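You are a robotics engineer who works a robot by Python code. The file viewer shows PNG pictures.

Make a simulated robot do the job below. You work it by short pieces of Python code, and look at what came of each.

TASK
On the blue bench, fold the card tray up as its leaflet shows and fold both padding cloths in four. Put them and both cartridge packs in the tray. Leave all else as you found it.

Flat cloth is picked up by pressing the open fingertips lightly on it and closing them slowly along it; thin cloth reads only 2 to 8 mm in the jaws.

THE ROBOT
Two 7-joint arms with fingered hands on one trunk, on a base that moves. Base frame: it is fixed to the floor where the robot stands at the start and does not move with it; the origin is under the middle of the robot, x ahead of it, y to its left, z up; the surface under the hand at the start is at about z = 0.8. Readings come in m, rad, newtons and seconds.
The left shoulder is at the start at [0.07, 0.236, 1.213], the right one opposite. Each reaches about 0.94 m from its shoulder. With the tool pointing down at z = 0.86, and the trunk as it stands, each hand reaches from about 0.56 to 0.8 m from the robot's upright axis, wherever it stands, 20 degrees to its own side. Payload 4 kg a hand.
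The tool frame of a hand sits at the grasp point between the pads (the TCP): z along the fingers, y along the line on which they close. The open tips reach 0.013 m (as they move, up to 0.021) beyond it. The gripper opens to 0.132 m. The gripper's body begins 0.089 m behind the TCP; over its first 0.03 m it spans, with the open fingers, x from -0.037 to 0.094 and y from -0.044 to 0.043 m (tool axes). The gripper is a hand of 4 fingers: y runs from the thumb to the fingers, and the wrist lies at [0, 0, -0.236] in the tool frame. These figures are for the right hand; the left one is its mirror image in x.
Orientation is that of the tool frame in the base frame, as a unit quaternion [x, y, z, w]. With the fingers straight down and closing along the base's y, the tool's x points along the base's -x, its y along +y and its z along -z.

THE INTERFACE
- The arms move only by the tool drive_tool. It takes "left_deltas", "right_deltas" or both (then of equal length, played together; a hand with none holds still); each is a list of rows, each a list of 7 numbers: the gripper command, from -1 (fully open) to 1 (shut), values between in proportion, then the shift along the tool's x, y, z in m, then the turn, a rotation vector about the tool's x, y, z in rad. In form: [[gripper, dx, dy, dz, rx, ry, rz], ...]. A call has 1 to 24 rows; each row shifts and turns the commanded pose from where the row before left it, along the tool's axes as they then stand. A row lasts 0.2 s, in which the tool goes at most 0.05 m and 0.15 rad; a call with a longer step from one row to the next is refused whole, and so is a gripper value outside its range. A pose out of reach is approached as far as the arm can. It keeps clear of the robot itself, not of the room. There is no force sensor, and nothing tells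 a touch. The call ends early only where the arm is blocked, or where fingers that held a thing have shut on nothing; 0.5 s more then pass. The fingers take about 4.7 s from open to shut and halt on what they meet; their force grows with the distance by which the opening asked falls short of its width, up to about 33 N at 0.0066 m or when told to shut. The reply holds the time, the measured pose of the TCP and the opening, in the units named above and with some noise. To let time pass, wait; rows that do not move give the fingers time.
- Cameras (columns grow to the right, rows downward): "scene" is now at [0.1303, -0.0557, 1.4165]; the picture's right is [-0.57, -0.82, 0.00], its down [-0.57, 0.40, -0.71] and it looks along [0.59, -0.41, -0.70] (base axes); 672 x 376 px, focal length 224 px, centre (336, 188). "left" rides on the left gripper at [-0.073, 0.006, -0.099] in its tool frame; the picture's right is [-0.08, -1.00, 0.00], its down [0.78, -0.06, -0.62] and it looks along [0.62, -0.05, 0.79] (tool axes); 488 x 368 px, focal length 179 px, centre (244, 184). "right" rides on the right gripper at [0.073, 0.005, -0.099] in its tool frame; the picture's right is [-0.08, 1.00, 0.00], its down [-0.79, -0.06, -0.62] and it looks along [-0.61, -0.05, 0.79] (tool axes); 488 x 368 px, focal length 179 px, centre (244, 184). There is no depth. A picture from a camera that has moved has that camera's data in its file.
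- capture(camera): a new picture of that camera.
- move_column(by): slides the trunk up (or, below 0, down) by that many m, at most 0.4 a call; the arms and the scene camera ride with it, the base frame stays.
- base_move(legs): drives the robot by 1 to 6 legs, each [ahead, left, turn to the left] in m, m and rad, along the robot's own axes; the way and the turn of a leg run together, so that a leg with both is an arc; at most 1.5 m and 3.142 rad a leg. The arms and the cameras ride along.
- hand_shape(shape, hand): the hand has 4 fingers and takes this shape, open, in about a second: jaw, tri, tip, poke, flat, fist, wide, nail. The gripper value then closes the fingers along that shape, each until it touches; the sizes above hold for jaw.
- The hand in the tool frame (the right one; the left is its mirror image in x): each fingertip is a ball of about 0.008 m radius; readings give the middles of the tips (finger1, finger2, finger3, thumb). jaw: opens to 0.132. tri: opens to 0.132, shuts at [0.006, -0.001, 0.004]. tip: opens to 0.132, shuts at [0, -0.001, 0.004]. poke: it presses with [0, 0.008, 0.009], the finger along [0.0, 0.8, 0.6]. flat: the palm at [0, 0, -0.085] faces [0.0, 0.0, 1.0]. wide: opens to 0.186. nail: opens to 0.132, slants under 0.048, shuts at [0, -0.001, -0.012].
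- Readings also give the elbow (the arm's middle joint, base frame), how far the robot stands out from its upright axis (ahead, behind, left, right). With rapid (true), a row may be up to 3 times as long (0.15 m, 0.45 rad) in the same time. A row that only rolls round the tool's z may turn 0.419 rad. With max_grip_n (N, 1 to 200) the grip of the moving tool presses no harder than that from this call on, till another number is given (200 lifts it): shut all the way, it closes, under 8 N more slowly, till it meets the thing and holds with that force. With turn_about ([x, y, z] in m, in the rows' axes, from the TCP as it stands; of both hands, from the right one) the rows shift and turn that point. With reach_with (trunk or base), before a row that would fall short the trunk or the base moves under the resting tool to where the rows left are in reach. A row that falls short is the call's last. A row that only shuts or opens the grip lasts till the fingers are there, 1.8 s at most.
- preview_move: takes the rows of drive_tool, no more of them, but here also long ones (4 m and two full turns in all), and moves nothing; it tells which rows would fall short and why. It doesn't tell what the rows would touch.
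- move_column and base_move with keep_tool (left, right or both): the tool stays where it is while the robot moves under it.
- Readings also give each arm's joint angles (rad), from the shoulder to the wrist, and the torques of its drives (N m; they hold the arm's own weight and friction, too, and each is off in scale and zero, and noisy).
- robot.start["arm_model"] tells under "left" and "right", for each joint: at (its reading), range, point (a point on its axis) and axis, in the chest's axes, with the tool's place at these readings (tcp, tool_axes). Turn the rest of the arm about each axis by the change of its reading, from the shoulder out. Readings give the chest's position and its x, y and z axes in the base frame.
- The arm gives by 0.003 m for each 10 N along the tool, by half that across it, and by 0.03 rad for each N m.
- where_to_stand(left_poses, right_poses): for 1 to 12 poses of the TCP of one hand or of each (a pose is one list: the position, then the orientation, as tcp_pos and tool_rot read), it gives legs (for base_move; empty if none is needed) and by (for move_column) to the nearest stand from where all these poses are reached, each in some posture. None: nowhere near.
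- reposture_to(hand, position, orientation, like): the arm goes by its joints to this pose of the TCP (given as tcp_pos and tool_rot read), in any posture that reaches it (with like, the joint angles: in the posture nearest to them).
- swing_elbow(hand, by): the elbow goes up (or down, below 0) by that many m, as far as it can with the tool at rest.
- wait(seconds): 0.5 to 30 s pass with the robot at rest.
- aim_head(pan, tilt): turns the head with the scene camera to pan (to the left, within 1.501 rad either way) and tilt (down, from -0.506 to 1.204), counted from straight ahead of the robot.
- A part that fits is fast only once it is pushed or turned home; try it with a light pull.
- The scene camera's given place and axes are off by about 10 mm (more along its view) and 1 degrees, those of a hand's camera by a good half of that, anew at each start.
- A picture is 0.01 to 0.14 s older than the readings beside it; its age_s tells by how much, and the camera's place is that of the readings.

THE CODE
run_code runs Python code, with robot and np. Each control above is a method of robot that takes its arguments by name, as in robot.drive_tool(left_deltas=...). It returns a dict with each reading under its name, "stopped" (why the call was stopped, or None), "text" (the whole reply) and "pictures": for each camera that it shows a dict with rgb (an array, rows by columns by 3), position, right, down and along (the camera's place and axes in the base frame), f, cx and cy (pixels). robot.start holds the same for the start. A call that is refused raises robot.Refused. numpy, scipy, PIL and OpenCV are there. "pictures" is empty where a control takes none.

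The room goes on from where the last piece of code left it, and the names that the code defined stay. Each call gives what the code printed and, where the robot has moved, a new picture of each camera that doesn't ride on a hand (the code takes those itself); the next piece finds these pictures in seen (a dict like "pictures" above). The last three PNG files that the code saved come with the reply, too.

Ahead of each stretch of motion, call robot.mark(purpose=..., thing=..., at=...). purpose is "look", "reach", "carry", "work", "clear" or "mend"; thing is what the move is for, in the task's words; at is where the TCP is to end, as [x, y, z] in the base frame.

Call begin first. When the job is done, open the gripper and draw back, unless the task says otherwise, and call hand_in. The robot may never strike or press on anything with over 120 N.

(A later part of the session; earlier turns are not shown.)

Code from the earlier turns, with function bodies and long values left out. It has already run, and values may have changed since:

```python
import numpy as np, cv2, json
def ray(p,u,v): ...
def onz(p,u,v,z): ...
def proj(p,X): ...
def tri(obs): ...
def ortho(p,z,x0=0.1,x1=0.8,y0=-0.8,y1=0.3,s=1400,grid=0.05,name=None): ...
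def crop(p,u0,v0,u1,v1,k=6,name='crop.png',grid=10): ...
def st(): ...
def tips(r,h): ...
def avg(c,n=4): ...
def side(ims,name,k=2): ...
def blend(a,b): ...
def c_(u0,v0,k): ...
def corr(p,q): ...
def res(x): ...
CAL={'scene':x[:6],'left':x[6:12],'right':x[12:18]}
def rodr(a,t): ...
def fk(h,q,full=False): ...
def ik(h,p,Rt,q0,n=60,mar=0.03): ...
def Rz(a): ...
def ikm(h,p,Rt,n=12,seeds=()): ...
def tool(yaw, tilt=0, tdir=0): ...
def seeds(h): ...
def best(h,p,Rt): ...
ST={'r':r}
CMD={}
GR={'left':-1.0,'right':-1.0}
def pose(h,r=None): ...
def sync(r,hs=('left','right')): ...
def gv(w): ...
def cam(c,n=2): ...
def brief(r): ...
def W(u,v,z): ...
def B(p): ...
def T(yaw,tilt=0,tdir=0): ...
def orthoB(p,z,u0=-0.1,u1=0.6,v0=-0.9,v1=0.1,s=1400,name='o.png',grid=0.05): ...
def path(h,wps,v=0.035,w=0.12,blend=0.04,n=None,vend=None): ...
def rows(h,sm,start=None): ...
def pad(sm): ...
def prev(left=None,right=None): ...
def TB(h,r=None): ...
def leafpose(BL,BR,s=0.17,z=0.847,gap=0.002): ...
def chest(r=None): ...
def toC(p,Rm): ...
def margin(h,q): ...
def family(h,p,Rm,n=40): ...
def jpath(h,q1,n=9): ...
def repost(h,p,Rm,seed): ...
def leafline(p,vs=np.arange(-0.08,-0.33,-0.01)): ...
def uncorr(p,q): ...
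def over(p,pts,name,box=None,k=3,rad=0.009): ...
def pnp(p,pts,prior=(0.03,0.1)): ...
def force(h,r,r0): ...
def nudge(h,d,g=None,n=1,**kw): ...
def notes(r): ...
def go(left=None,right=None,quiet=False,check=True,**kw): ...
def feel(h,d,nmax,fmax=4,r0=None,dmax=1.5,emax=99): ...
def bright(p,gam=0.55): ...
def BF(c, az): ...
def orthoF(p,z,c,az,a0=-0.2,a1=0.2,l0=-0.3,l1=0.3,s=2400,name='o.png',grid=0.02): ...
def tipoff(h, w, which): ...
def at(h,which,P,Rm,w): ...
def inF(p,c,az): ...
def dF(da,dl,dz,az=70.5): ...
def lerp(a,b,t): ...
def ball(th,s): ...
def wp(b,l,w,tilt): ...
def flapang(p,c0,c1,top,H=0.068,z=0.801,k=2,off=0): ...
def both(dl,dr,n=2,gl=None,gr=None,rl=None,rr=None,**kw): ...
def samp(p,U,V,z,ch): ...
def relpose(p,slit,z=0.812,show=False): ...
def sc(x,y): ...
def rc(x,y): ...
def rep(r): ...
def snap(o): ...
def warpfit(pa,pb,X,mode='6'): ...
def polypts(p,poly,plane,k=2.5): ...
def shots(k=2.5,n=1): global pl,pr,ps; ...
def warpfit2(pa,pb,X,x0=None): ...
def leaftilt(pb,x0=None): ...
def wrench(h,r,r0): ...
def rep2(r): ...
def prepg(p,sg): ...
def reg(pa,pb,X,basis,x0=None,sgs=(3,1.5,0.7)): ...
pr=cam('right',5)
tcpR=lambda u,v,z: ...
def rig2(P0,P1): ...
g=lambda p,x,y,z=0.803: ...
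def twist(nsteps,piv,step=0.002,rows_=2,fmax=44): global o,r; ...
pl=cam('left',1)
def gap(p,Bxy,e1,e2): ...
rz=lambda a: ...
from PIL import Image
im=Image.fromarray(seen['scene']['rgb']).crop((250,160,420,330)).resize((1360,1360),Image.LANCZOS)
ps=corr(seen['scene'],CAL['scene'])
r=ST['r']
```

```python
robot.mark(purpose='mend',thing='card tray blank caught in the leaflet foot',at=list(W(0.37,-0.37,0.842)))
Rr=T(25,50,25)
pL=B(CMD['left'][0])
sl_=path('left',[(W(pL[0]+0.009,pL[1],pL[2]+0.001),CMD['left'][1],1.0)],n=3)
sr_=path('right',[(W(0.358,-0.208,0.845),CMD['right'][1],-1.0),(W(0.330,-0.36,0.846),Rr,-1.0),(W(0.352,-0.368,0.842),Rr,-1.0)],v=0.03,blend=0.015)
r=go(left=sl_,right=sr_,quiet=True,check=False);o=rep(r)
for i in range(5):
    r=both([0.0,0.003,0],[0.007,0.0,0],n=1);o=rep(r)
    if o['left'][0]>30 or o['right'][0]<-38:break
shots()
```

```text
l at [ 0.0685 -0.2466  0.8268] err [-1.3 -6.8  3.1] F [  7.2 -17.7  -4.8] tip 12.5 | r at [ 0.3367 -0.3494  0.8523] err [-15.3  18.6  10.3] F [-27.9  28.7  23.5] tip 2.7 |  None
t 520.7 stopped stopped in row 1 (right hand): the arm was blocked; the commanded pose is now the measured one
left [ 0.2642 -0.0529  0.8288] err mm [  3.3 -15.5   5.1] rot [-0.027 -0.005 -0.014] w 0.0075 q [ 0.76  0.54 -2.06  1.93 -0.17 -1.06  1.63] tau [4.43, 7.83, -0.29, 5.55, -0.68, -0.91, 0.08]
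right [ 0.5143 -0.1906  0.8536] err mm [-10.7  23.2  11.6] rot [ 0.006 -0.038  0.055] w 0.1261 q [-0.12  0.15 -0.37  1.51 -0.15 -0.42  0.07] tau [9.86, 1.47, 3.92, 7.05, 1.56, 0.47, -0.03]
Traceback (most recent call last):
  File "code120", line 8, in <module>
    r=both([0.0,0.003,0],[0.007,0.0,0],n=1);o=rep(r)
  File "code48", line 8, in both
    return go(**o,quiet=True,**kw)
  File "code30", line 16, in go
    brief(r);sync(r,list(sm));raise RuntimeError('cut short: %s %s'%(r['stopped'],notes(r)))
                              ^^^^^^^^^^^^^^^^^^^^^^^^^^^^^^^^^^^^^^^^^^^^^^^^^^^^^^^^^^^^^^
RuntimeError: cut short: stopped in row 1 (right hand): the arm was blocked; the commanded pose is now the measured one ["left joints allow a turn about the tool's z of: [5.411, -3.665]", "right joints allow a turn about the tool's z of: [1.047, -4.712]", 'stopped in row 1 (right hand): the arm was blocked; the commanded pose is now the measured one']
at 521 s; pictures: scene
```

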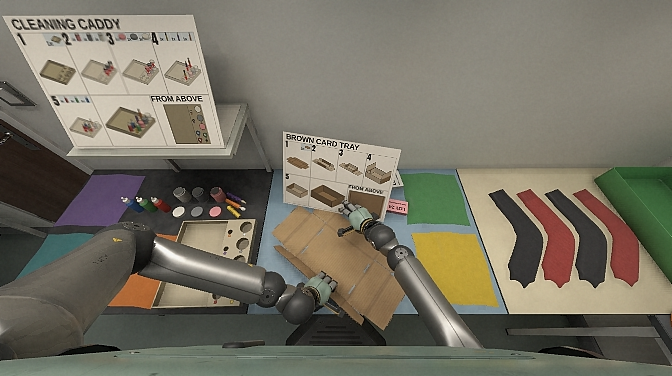

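```python
ps=corr(seen['scene'],CAL['scene'])
orthoB(ps,0.805,-0.05,0.6,-0.7,0.05,1500,'o.png')
shots()
```

```text
at 523 s; pictures: o.png, r.png, l.png
```

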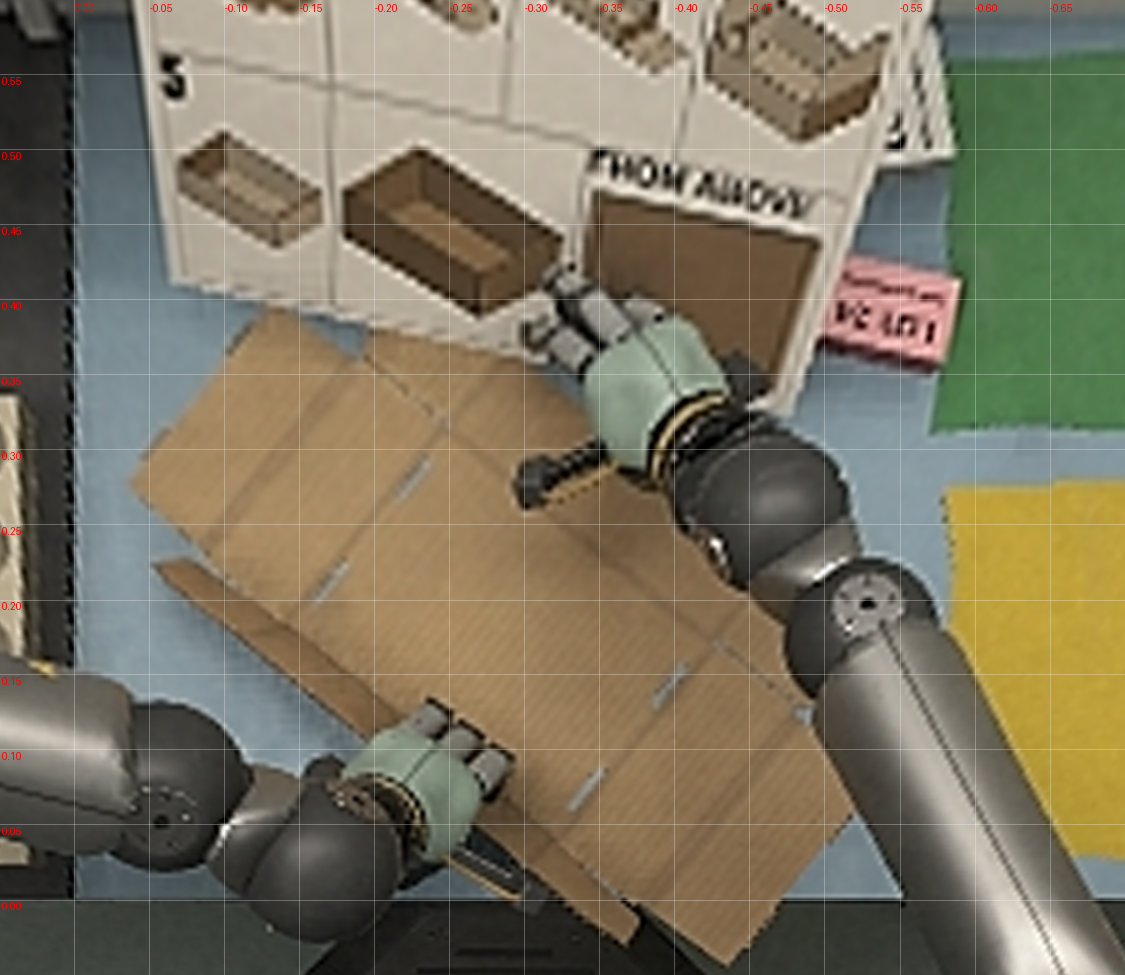

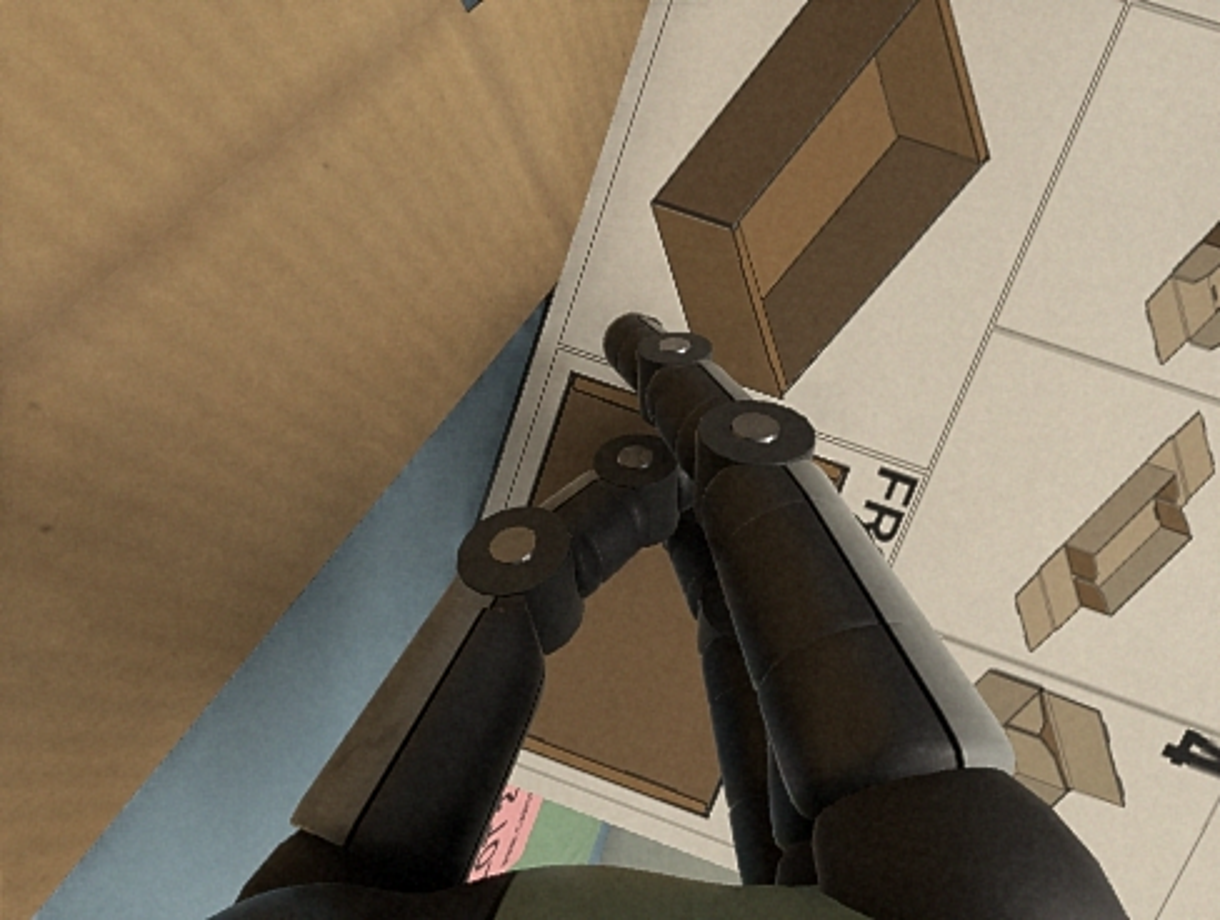

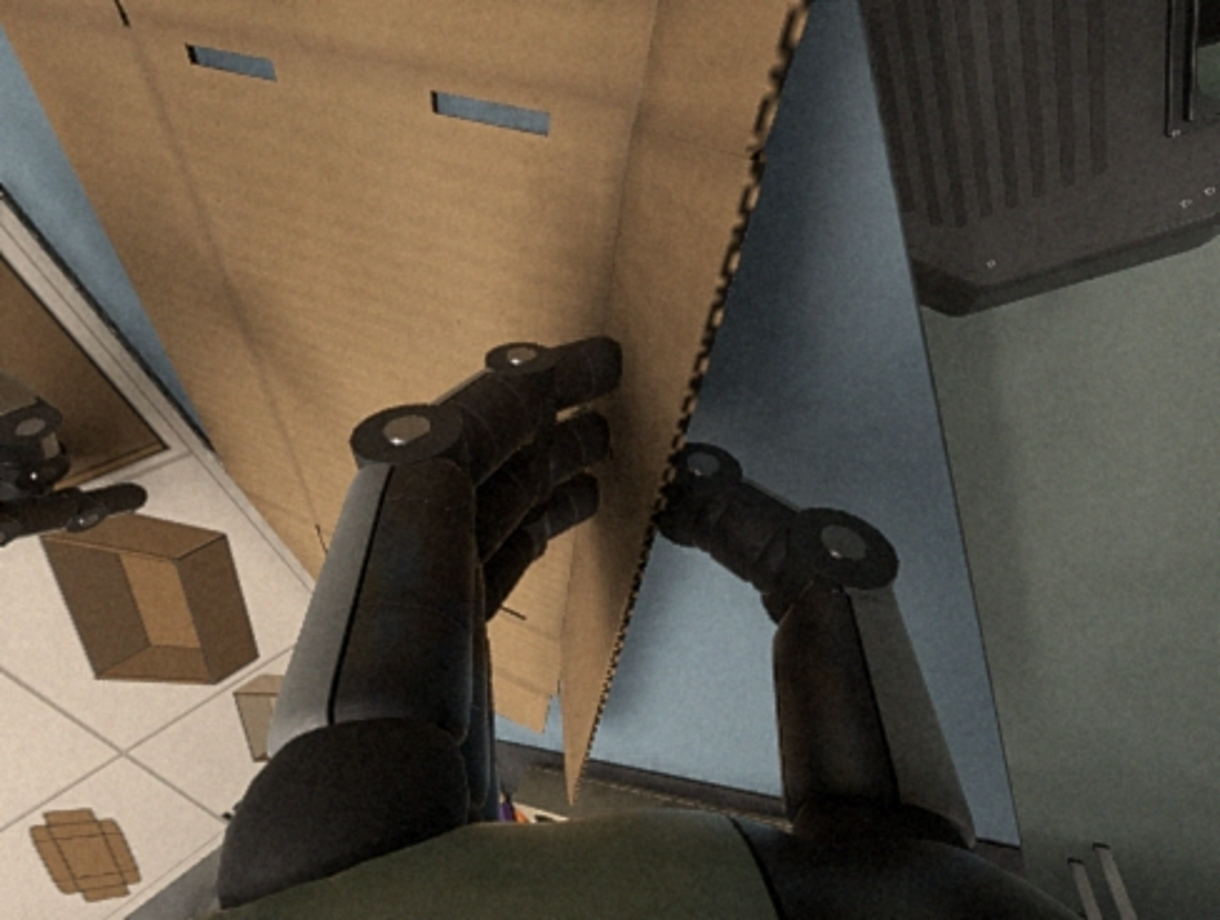

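```python
GR['left']=1.0;GR['right']=-1.0
robot.mark(purpose='mend',thing='card tray blank caught in the leaflet foot',at=list(W(0.04,-0.22,0.826)))
for i in range(7):
    r=both([-0.0035,0.004,-0.0004],[0.003,0.0,-0.0008] if i<4 else [0.0,0,0],n=1);o=rep(r)
    if np.hypot(*o['left'][:2])>36 or np.linalg.norm(o['right'])>42:break
shots()
```

```text
l at [ 0.0757 -0.2446  0.8273] err [ 3.7  3.  -1.1] F [ 9.9 -6.5 -5.5] tip 9.1 | r at [ 0.3436 -0.3449  0.8533] err [-4.   2.   0.5] F [ 2.  13.2 -3.4] tip 3.9 |  None
l at [ 0.0739 -0.2417  0.8263] err [ 5.4  1.9 -1.7] F [12.8 -8.4 -6.5] tip 9.1 | r at [ 0.345  -0.3431  0.8548] err [-5.6  3.8  2.8] F [-4.6 13.9  3.5] tip 2.3 |  None
l at [ 0.0724 -0.2391  0.8263] err [ 7.3  0.5 -1.3] F [ 16.  -11.5  -7.6] tip 10.6 | r at [ 0.3457 -0.3419  0.8561] err [-8.   4.9  4.9] F [-8.4 16.3  7. ] tip 1.2 |  None
l at [ 0.0708 -0.2366  0.8269] err [ 9.3 -1.1 -0.3] F [ 20.1 -14.   -8.6] tip 12.2 | r at [ 0.3458 -0.3406  0.8556] err [-10.9   6.3   5.2] F [-14.7  17.1   9.6] tip 2.5 |  None
l at [ 0.0692 -0.2332  0.8265] err [11.1 -1.6 -0.3] F [ 22.  -16.2  -8.7] tip 12.2 | r at [ 0.3453 -0.3387  0.8556] err [-11.3   8.1   5.2] F [-18.5  18.2  11.9] tip 3.3 |  None
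l at [ 0.0678 -0.2289  0.8258] err [13.3 -1.3 -0.6] F [ 24.7 -16.3  -9. ] tip 12.9 | r at [ 0.3457 -0.3364  0.8552] err [-11.   10.5   4.8] F [-15.8  22.6   9.7] tip 3.7 |  None
l at [ 0.0654 -0.2257  0.826 ] err [14.4 -2.1 -0. ] F [ 27.4 -17.   -9.5] tip 14.1 | r at [ 0.3431 -0.3366  0.8567] err [-13.6  10.3   6.3] F [-20.3  22.3  12.8] tip 2.1 |  None
at 528 s; pictures: scene, r.png, l.png
```

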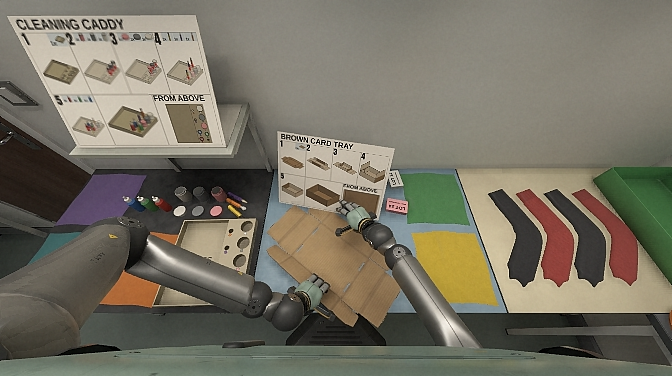

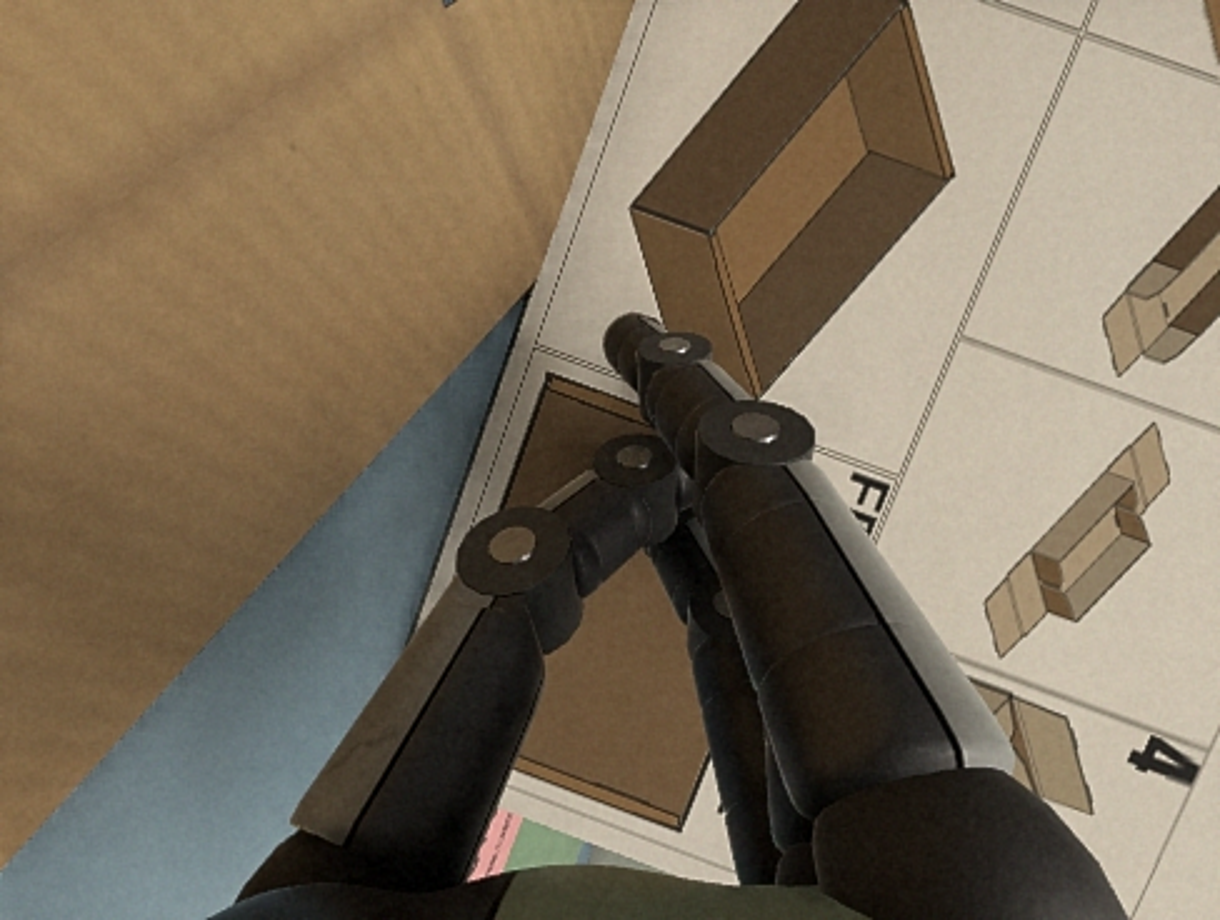

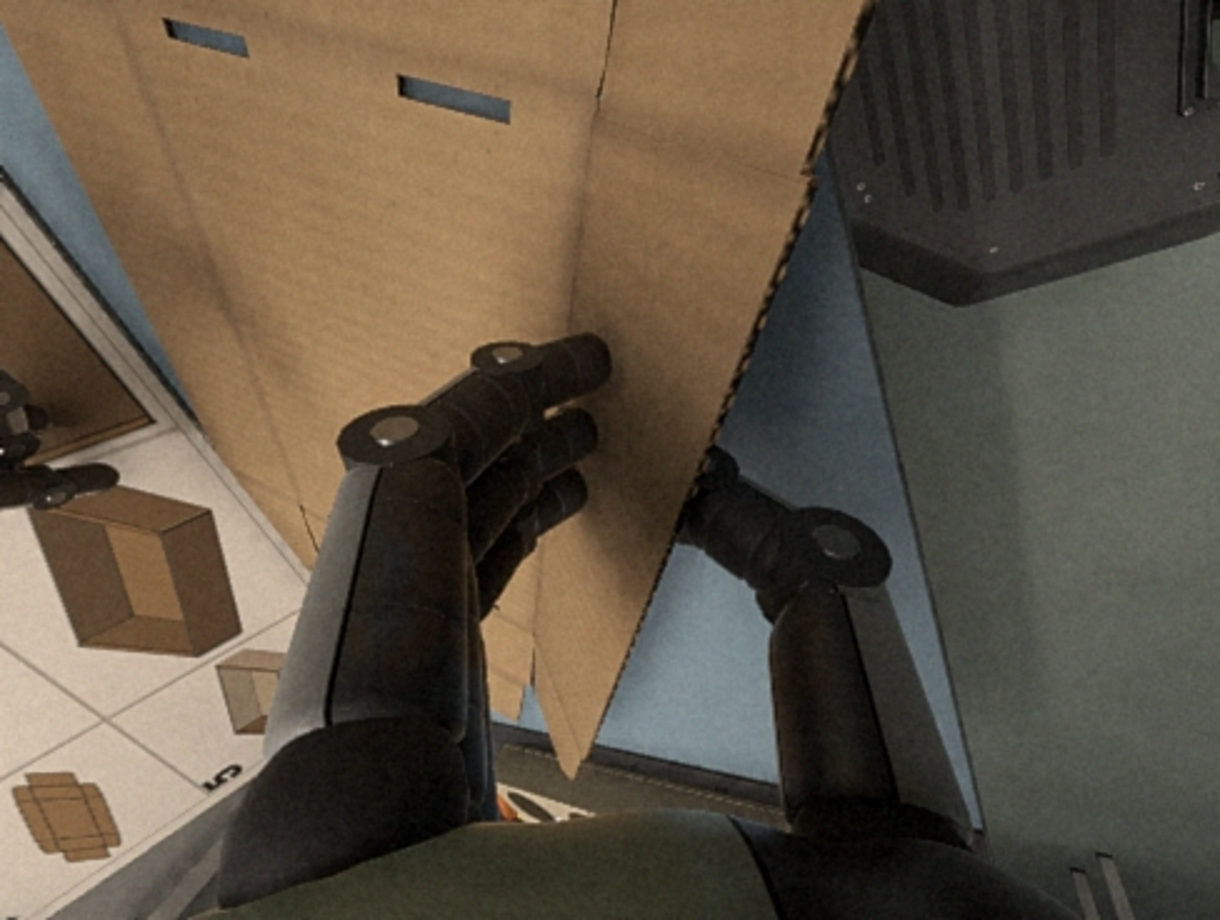

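```python
for i in range(6):
    r=both([-0.003,0.005,0],[0.001,0.0,0.0] if i<3 else [0.0,0,0],n=1);o=rep(r)
    if np.hypot(*o['left'][:2])>39 or np.linalg.norm(o['right'])>44:break
shots()
```

```text
l at [ 0.0632 -0.2218  0.8264] err [15.2 -3.2  0.4] F [ 28.8 -20.3 -10. ] tip 15.6 | r at [ 0.3416 -0.3354  0.8557] err [-16.1  11.4   5.3] F [-24.3  24.2  12. ] tip 1.9 |  None
l at [ 0.061  -0.2176  0.8264] err [16.  -4.   0.4] F [ 30.5 -21.3 -10.7] tip 17.4 | r at [ 0.3401 -0.334   0.8553] err [-18.5  12.8   4.9] F [-26.8  26.   11.8] tip 2.2 |  None
l at [ 0.0588 -0.2138  0.8269] err [16.7 -5.2  0.9] F [ 31.9 -23.2  -9.9] tip 18.8 | r at [ 0.3401 -0.3327  0.8556] err [-19.6  14.1   5.2] F [-28.9  28.1  13.1] tip 1.4 |  None
at 532 s; pictures: scene, r.png, l.png
```

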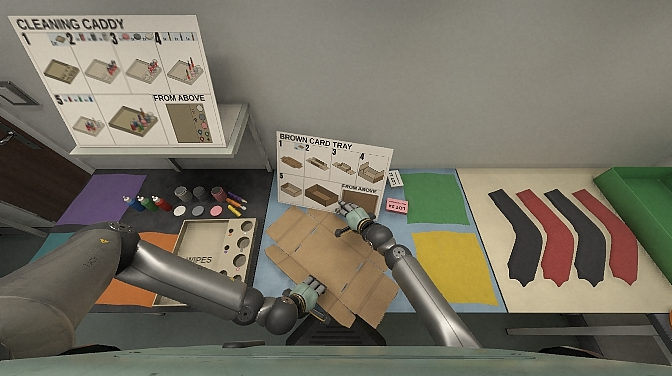

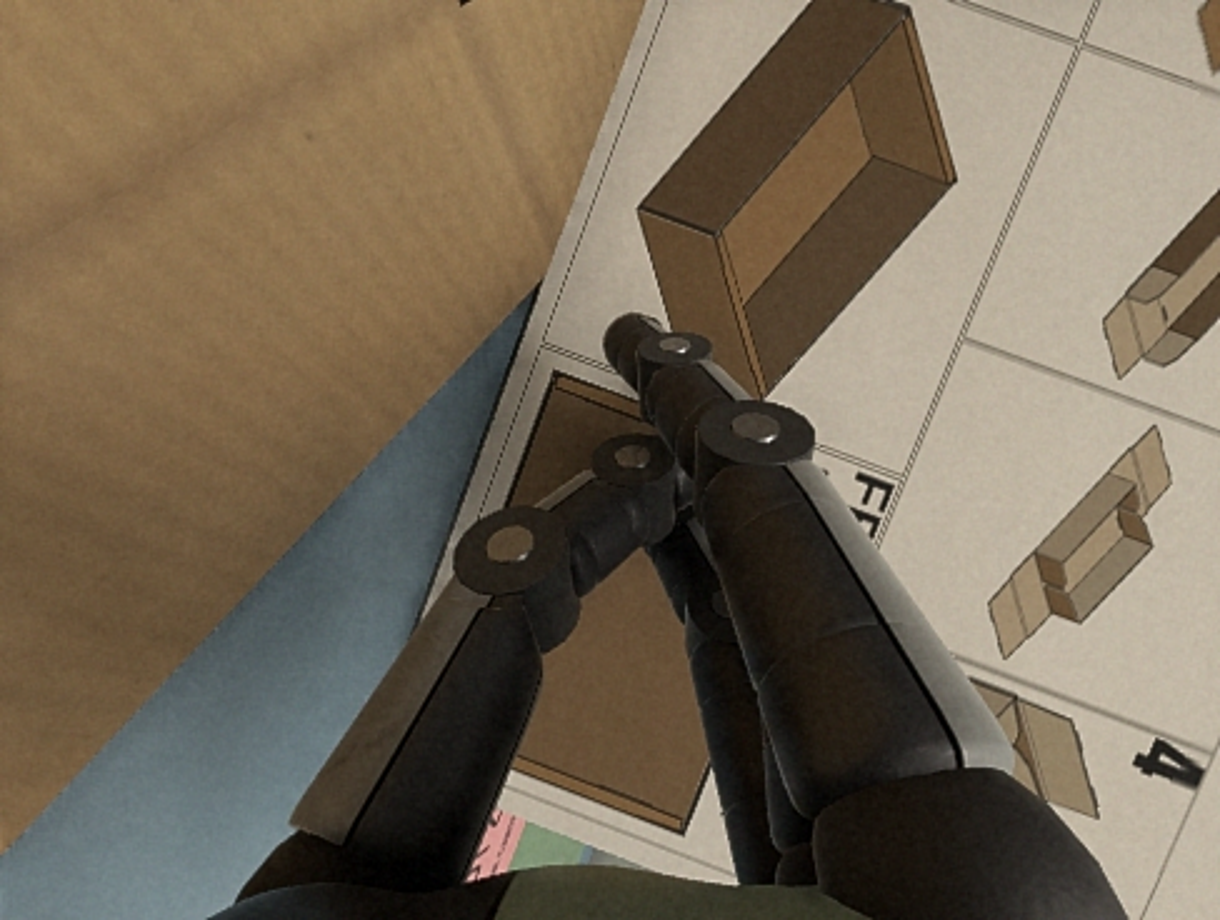

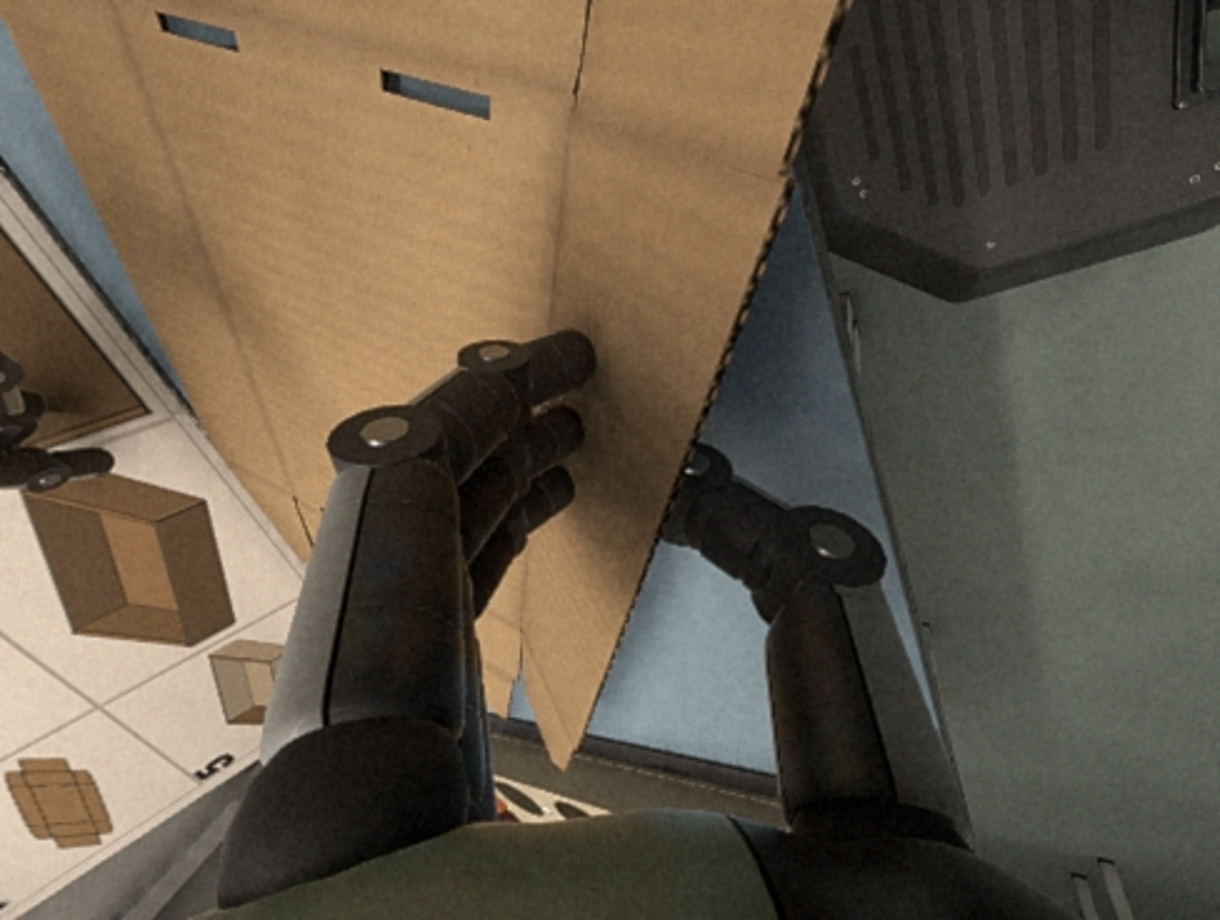

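```python
ps=corr(seen['scene'],CAL['scene'])
orthoB(ps,0.805,-0.05,0.6,-0.65,0.05,1500,'o.png')
orthoB(pr,0.803,0.28,0.42,-0.38,-0.2,6000,'o3.png',0.02)
Image.fromarray(seen['scene']['rgb']).crop((265,180,365,240)).resize((1500,900),Image.LANCZOS).save('c.png')
```

```text
at 532 s; pictures: o.png, o3.png, c.png
```

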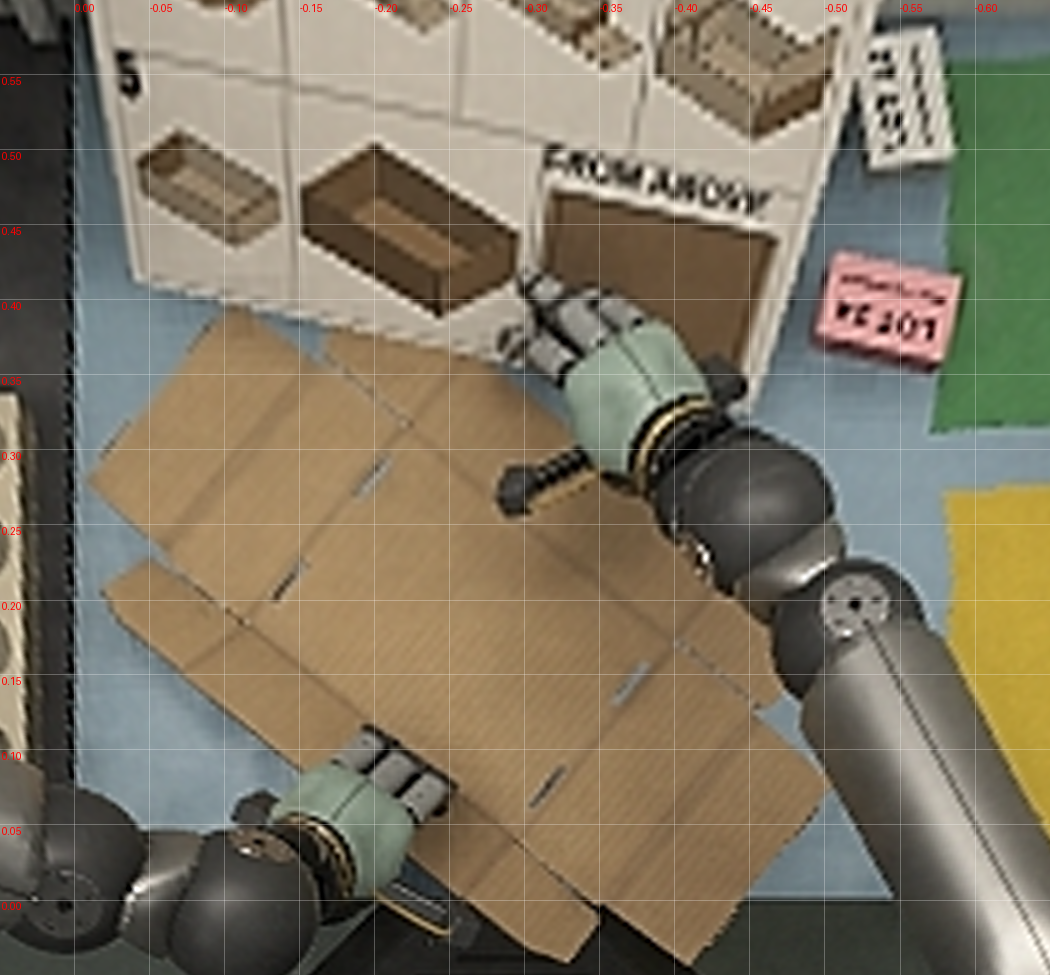

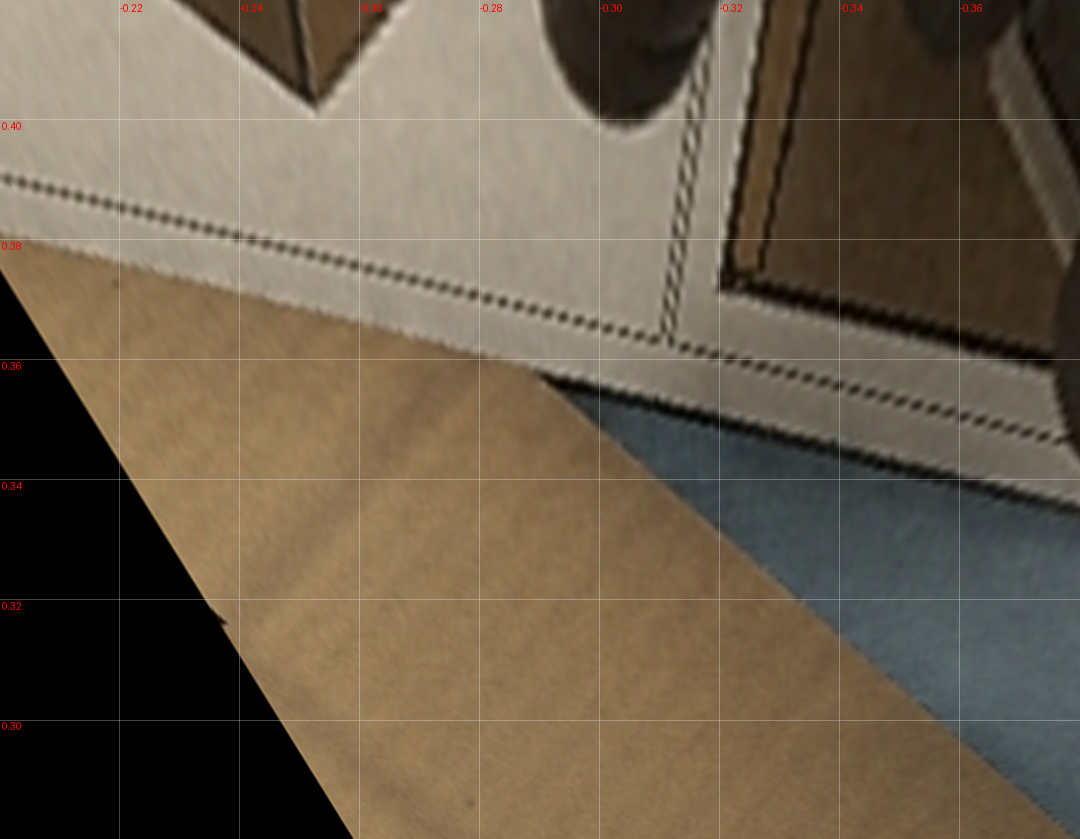

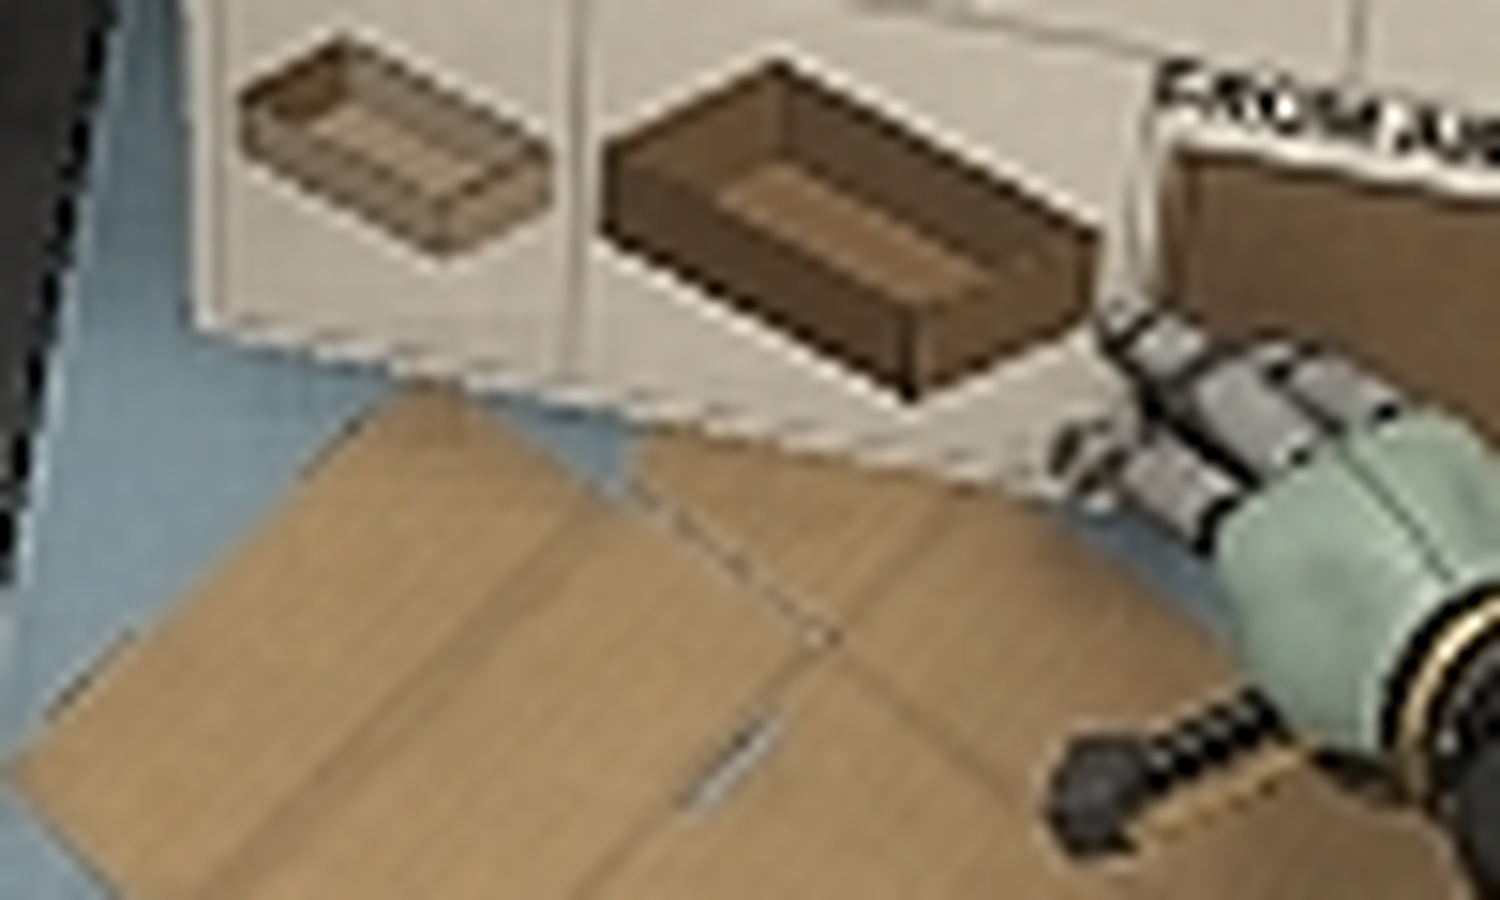

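```python
for i in range(3):
    r=both([0.002,0.012,0],None,n=2,rl=[0,0,-2.0]);o=rep(r)
    if np.hypot(*o['left'][:2])>50 or np.linalg.norm(o['right'])>58 or o['left'][0]<15:break
shots()
```

```text
l at [ 0.0568 -0.2027  0.8273] err [12.8 -6.1  1.3] F [ 27.4 -24.3 -11.2] tip 18.1 | r at [ 0.3396 -0.3331  0.8569] err [-20.1  13.8   6.5] F [-31.4  26.   16.3] tip 3.4 |  None
l at [ 0.0553 -0.193   0.8284] err [ 9.2 -8.4  2.4] F [ 25.5 -30.3 -12.3] tip 18.1 | r at [ 0.3357 -0.3316  0.8595] err [-24.   15.2   9.1] F [-37.7  27.6  21.5] tip 2.5 |  None
t 537.1 stopped stopped in row 2 (right hand): the arm was blocked; the commanded pose is now the measured one
left [0.2633 0.0111 0.8292] err mm [ 13.4 -18.4   3.2] rot [-0.043 -0.037  0.008] w 0.006 q [ 0.75  0.74 -2.18  2.    0.23 -0.9   1.18] tau [0.76, 10.3, -2.55, 6.54, -1.41, -1.04, 0.04]
right [ 0.5074 -0.1661  0.8564] err mm [-21.7  26.9   6. ] rot [ 0.006 -0.015  0.048] w 0.1261 q [-0.13  0.15 -0.39  1.52 -0.16 -0.4   0.05] tau [12.12, 2.93, 7.03, 8.49, 3.38, 0.94, 0.28]
Traceback (most recent call last):
  File "code125", line 2, in <module>
    r=both([0.002,0.012,0],None,n=2,rl=[0,0,-2.0]);o=rep(r)
  File "code48", line 8, in both
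    return go(**o,quiet=True,**kw)
  File "code30", line 16, in go
    brief(r);sync(r,list(sm));raise RuntimeError('cut short: %s %s'%(r['stopped'],notes(r)))
                              ^^^^^^^^^^^^^^^^^^^^^^^^^^^^^^^^^^^^^^^^^^^^^^^^^^^^^^^^^^^^^^
RuntimeError: cut short: stopped in row 2 (right hand): the arm was blocked; the commanded pose is now the measured one ["left joints allow a turn about the tool's z of: [4.538, -3.491]", 'stopped in row 2 (right hand): the arm was blocked; the commanded pose is now the measured one']
at 537 s; pictures: scene
```

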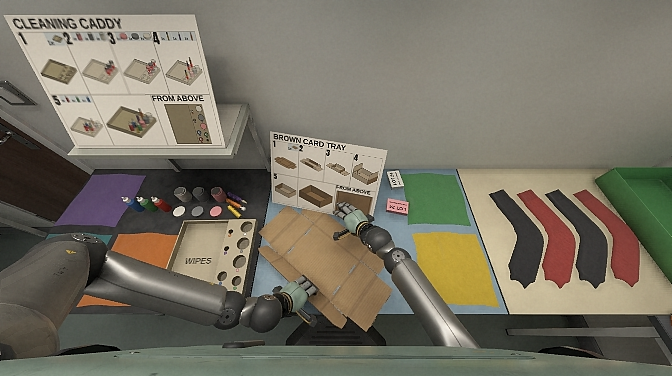

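```python
sync(ST['r']);GR['left']=1.0;GR['right']=-1.0
ps=corr(seen['scene'],CAL['scene'])
orthoB(ps,0.805,-0.05,0.6,-0.65,0.08,1500,'o.png')
shots()
o=rep(ST['r'])
```

```text
l at [ 0.0643 -0.1886  0.8292] err [0. 0. 0.] F [  7.9 -13.   -8. ] tip 11.8 | r at [ 0.3339 -0.3238  0.8564] err [0. 0. 0.] F [ 1.3 15.8 -6.2] tip 13.5 |  stopped in row 2 (right hand): the arm was blocked; the commanded pose is now the measured one
at 539 s; pictures: o.png, r.png, l.png
```

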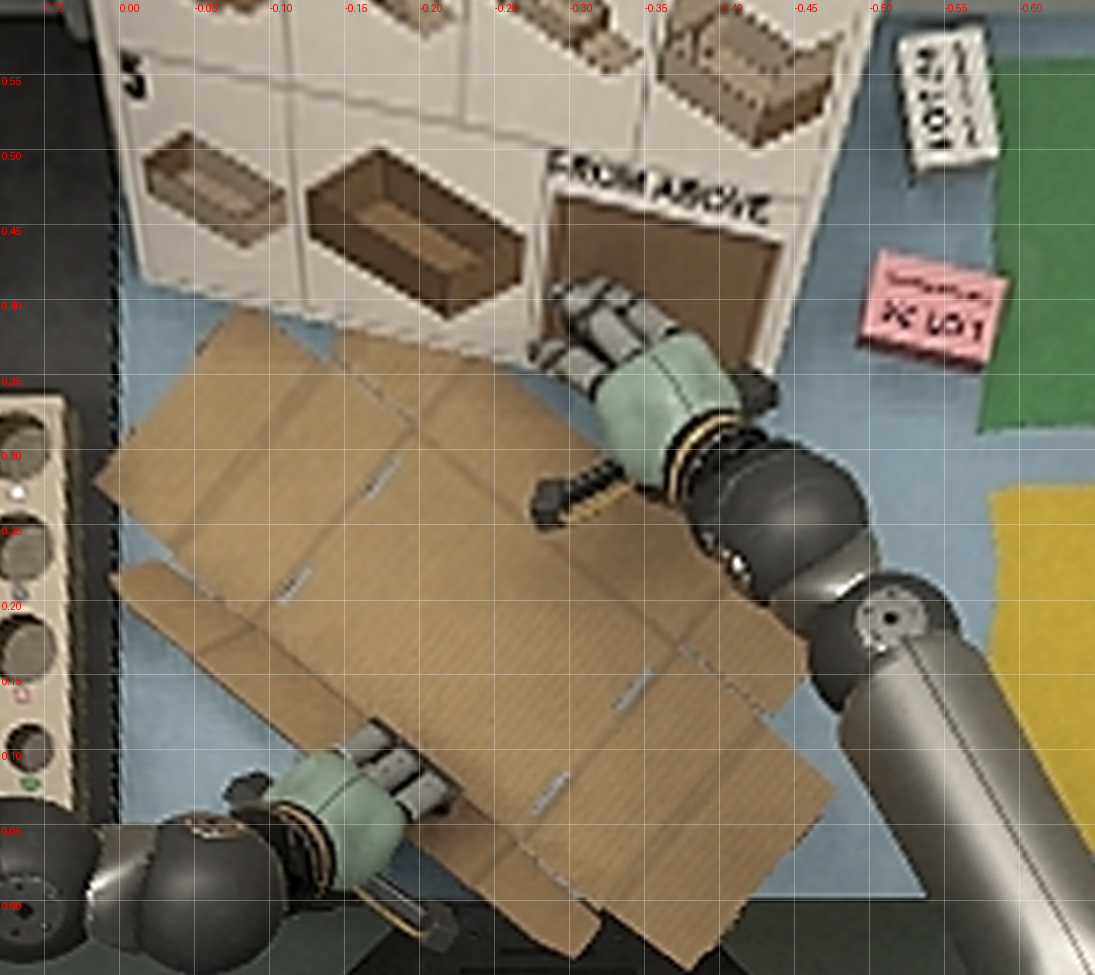

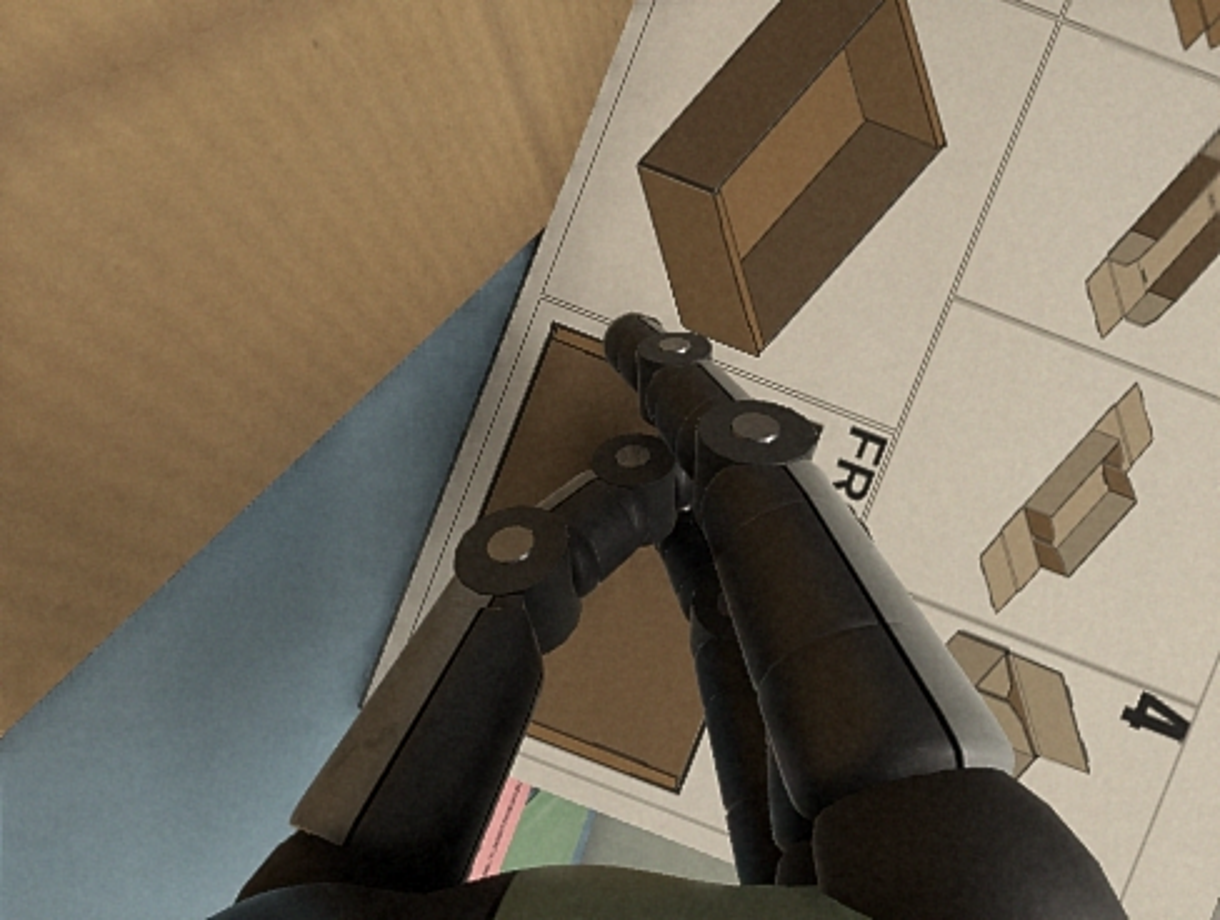

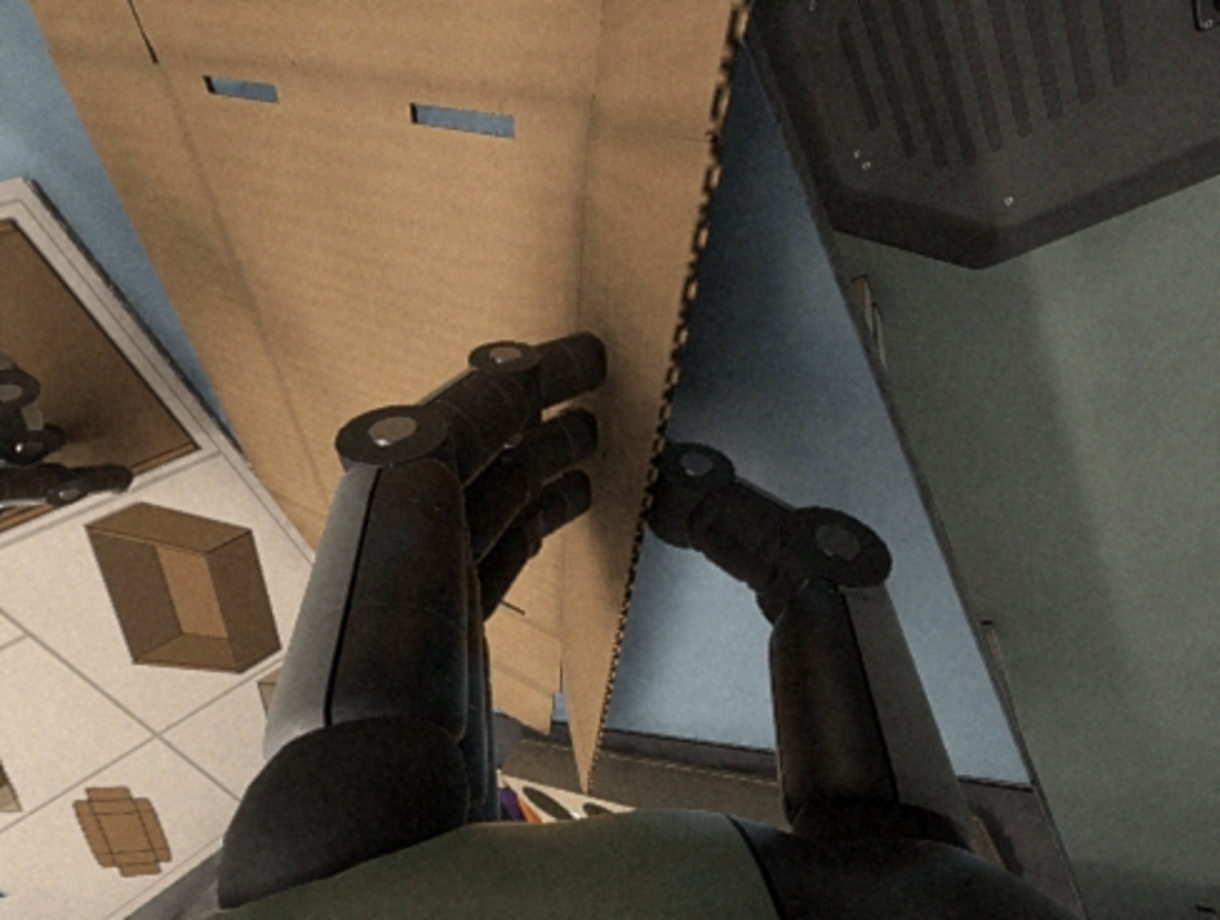

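```python
e1=g(pr,360,705,0.804)[:2];e2=g(pr,633,0,0.804)[:2]
sh=(e2-e1)/np.linalg.norm(e2-e1);nh=np.array([sh[1],-sh[0]]);print(e1,sh,nh,g(pr,543,232))
Rr=T(-8,50,-8)
def tcp_for(n,s,z): q=e1+n*nh+s*sh;return W(q[0],q[1],z)
zc=0.842; ncont=0.577*(zc-0.804)-0.0092-0.0222
print(ncont,B(tcp_for(ncont,0.035,zc)))
robot.mark(purpose='mend',thing='card tray blank caught in the leaflet foot',at=list(tcp_for(ncont,0.035,zc)))
p_=B(CMD['right'][0])
sr_=path('right',[(W(p_[0]-0.03,p_[1]-0.002,p_[2]+0.004),CMD['right'][1],-1.0),(tcp_for(ncont-0.03,0.04,zc+0.006),Rr,-1.0),(tcp_for(ncont-0.004,0.04,zc),Rr,-1.0)],v=0.03,blend=0.012)
r=go(right=sr_,quiet=True);o=rep(r)
rl0=r;r00=r
shots()
```

```text
[ 0.3076 -0.4358] [0.2619 0.9651] [ 0.9651 -0.2619] [ 0.3543 -0.2671  0.803 ]
-0.009474000000000048 [ 0.3077 -0.3995  0.842 ]
l at [ 0.0618 -0.1877  0.8308] err [-2.5  0.9  1.6] F [ 6.8 -9.7 -3.1] tip 9.8 | r at [ 0.3049 -0.3978  0.8429] err [-0.2 -4.1  0.9] F [ 4.3  2.  -1. ] tip 3.2 |  None
at 542 s; pictures: scene, r.png, l.png
```

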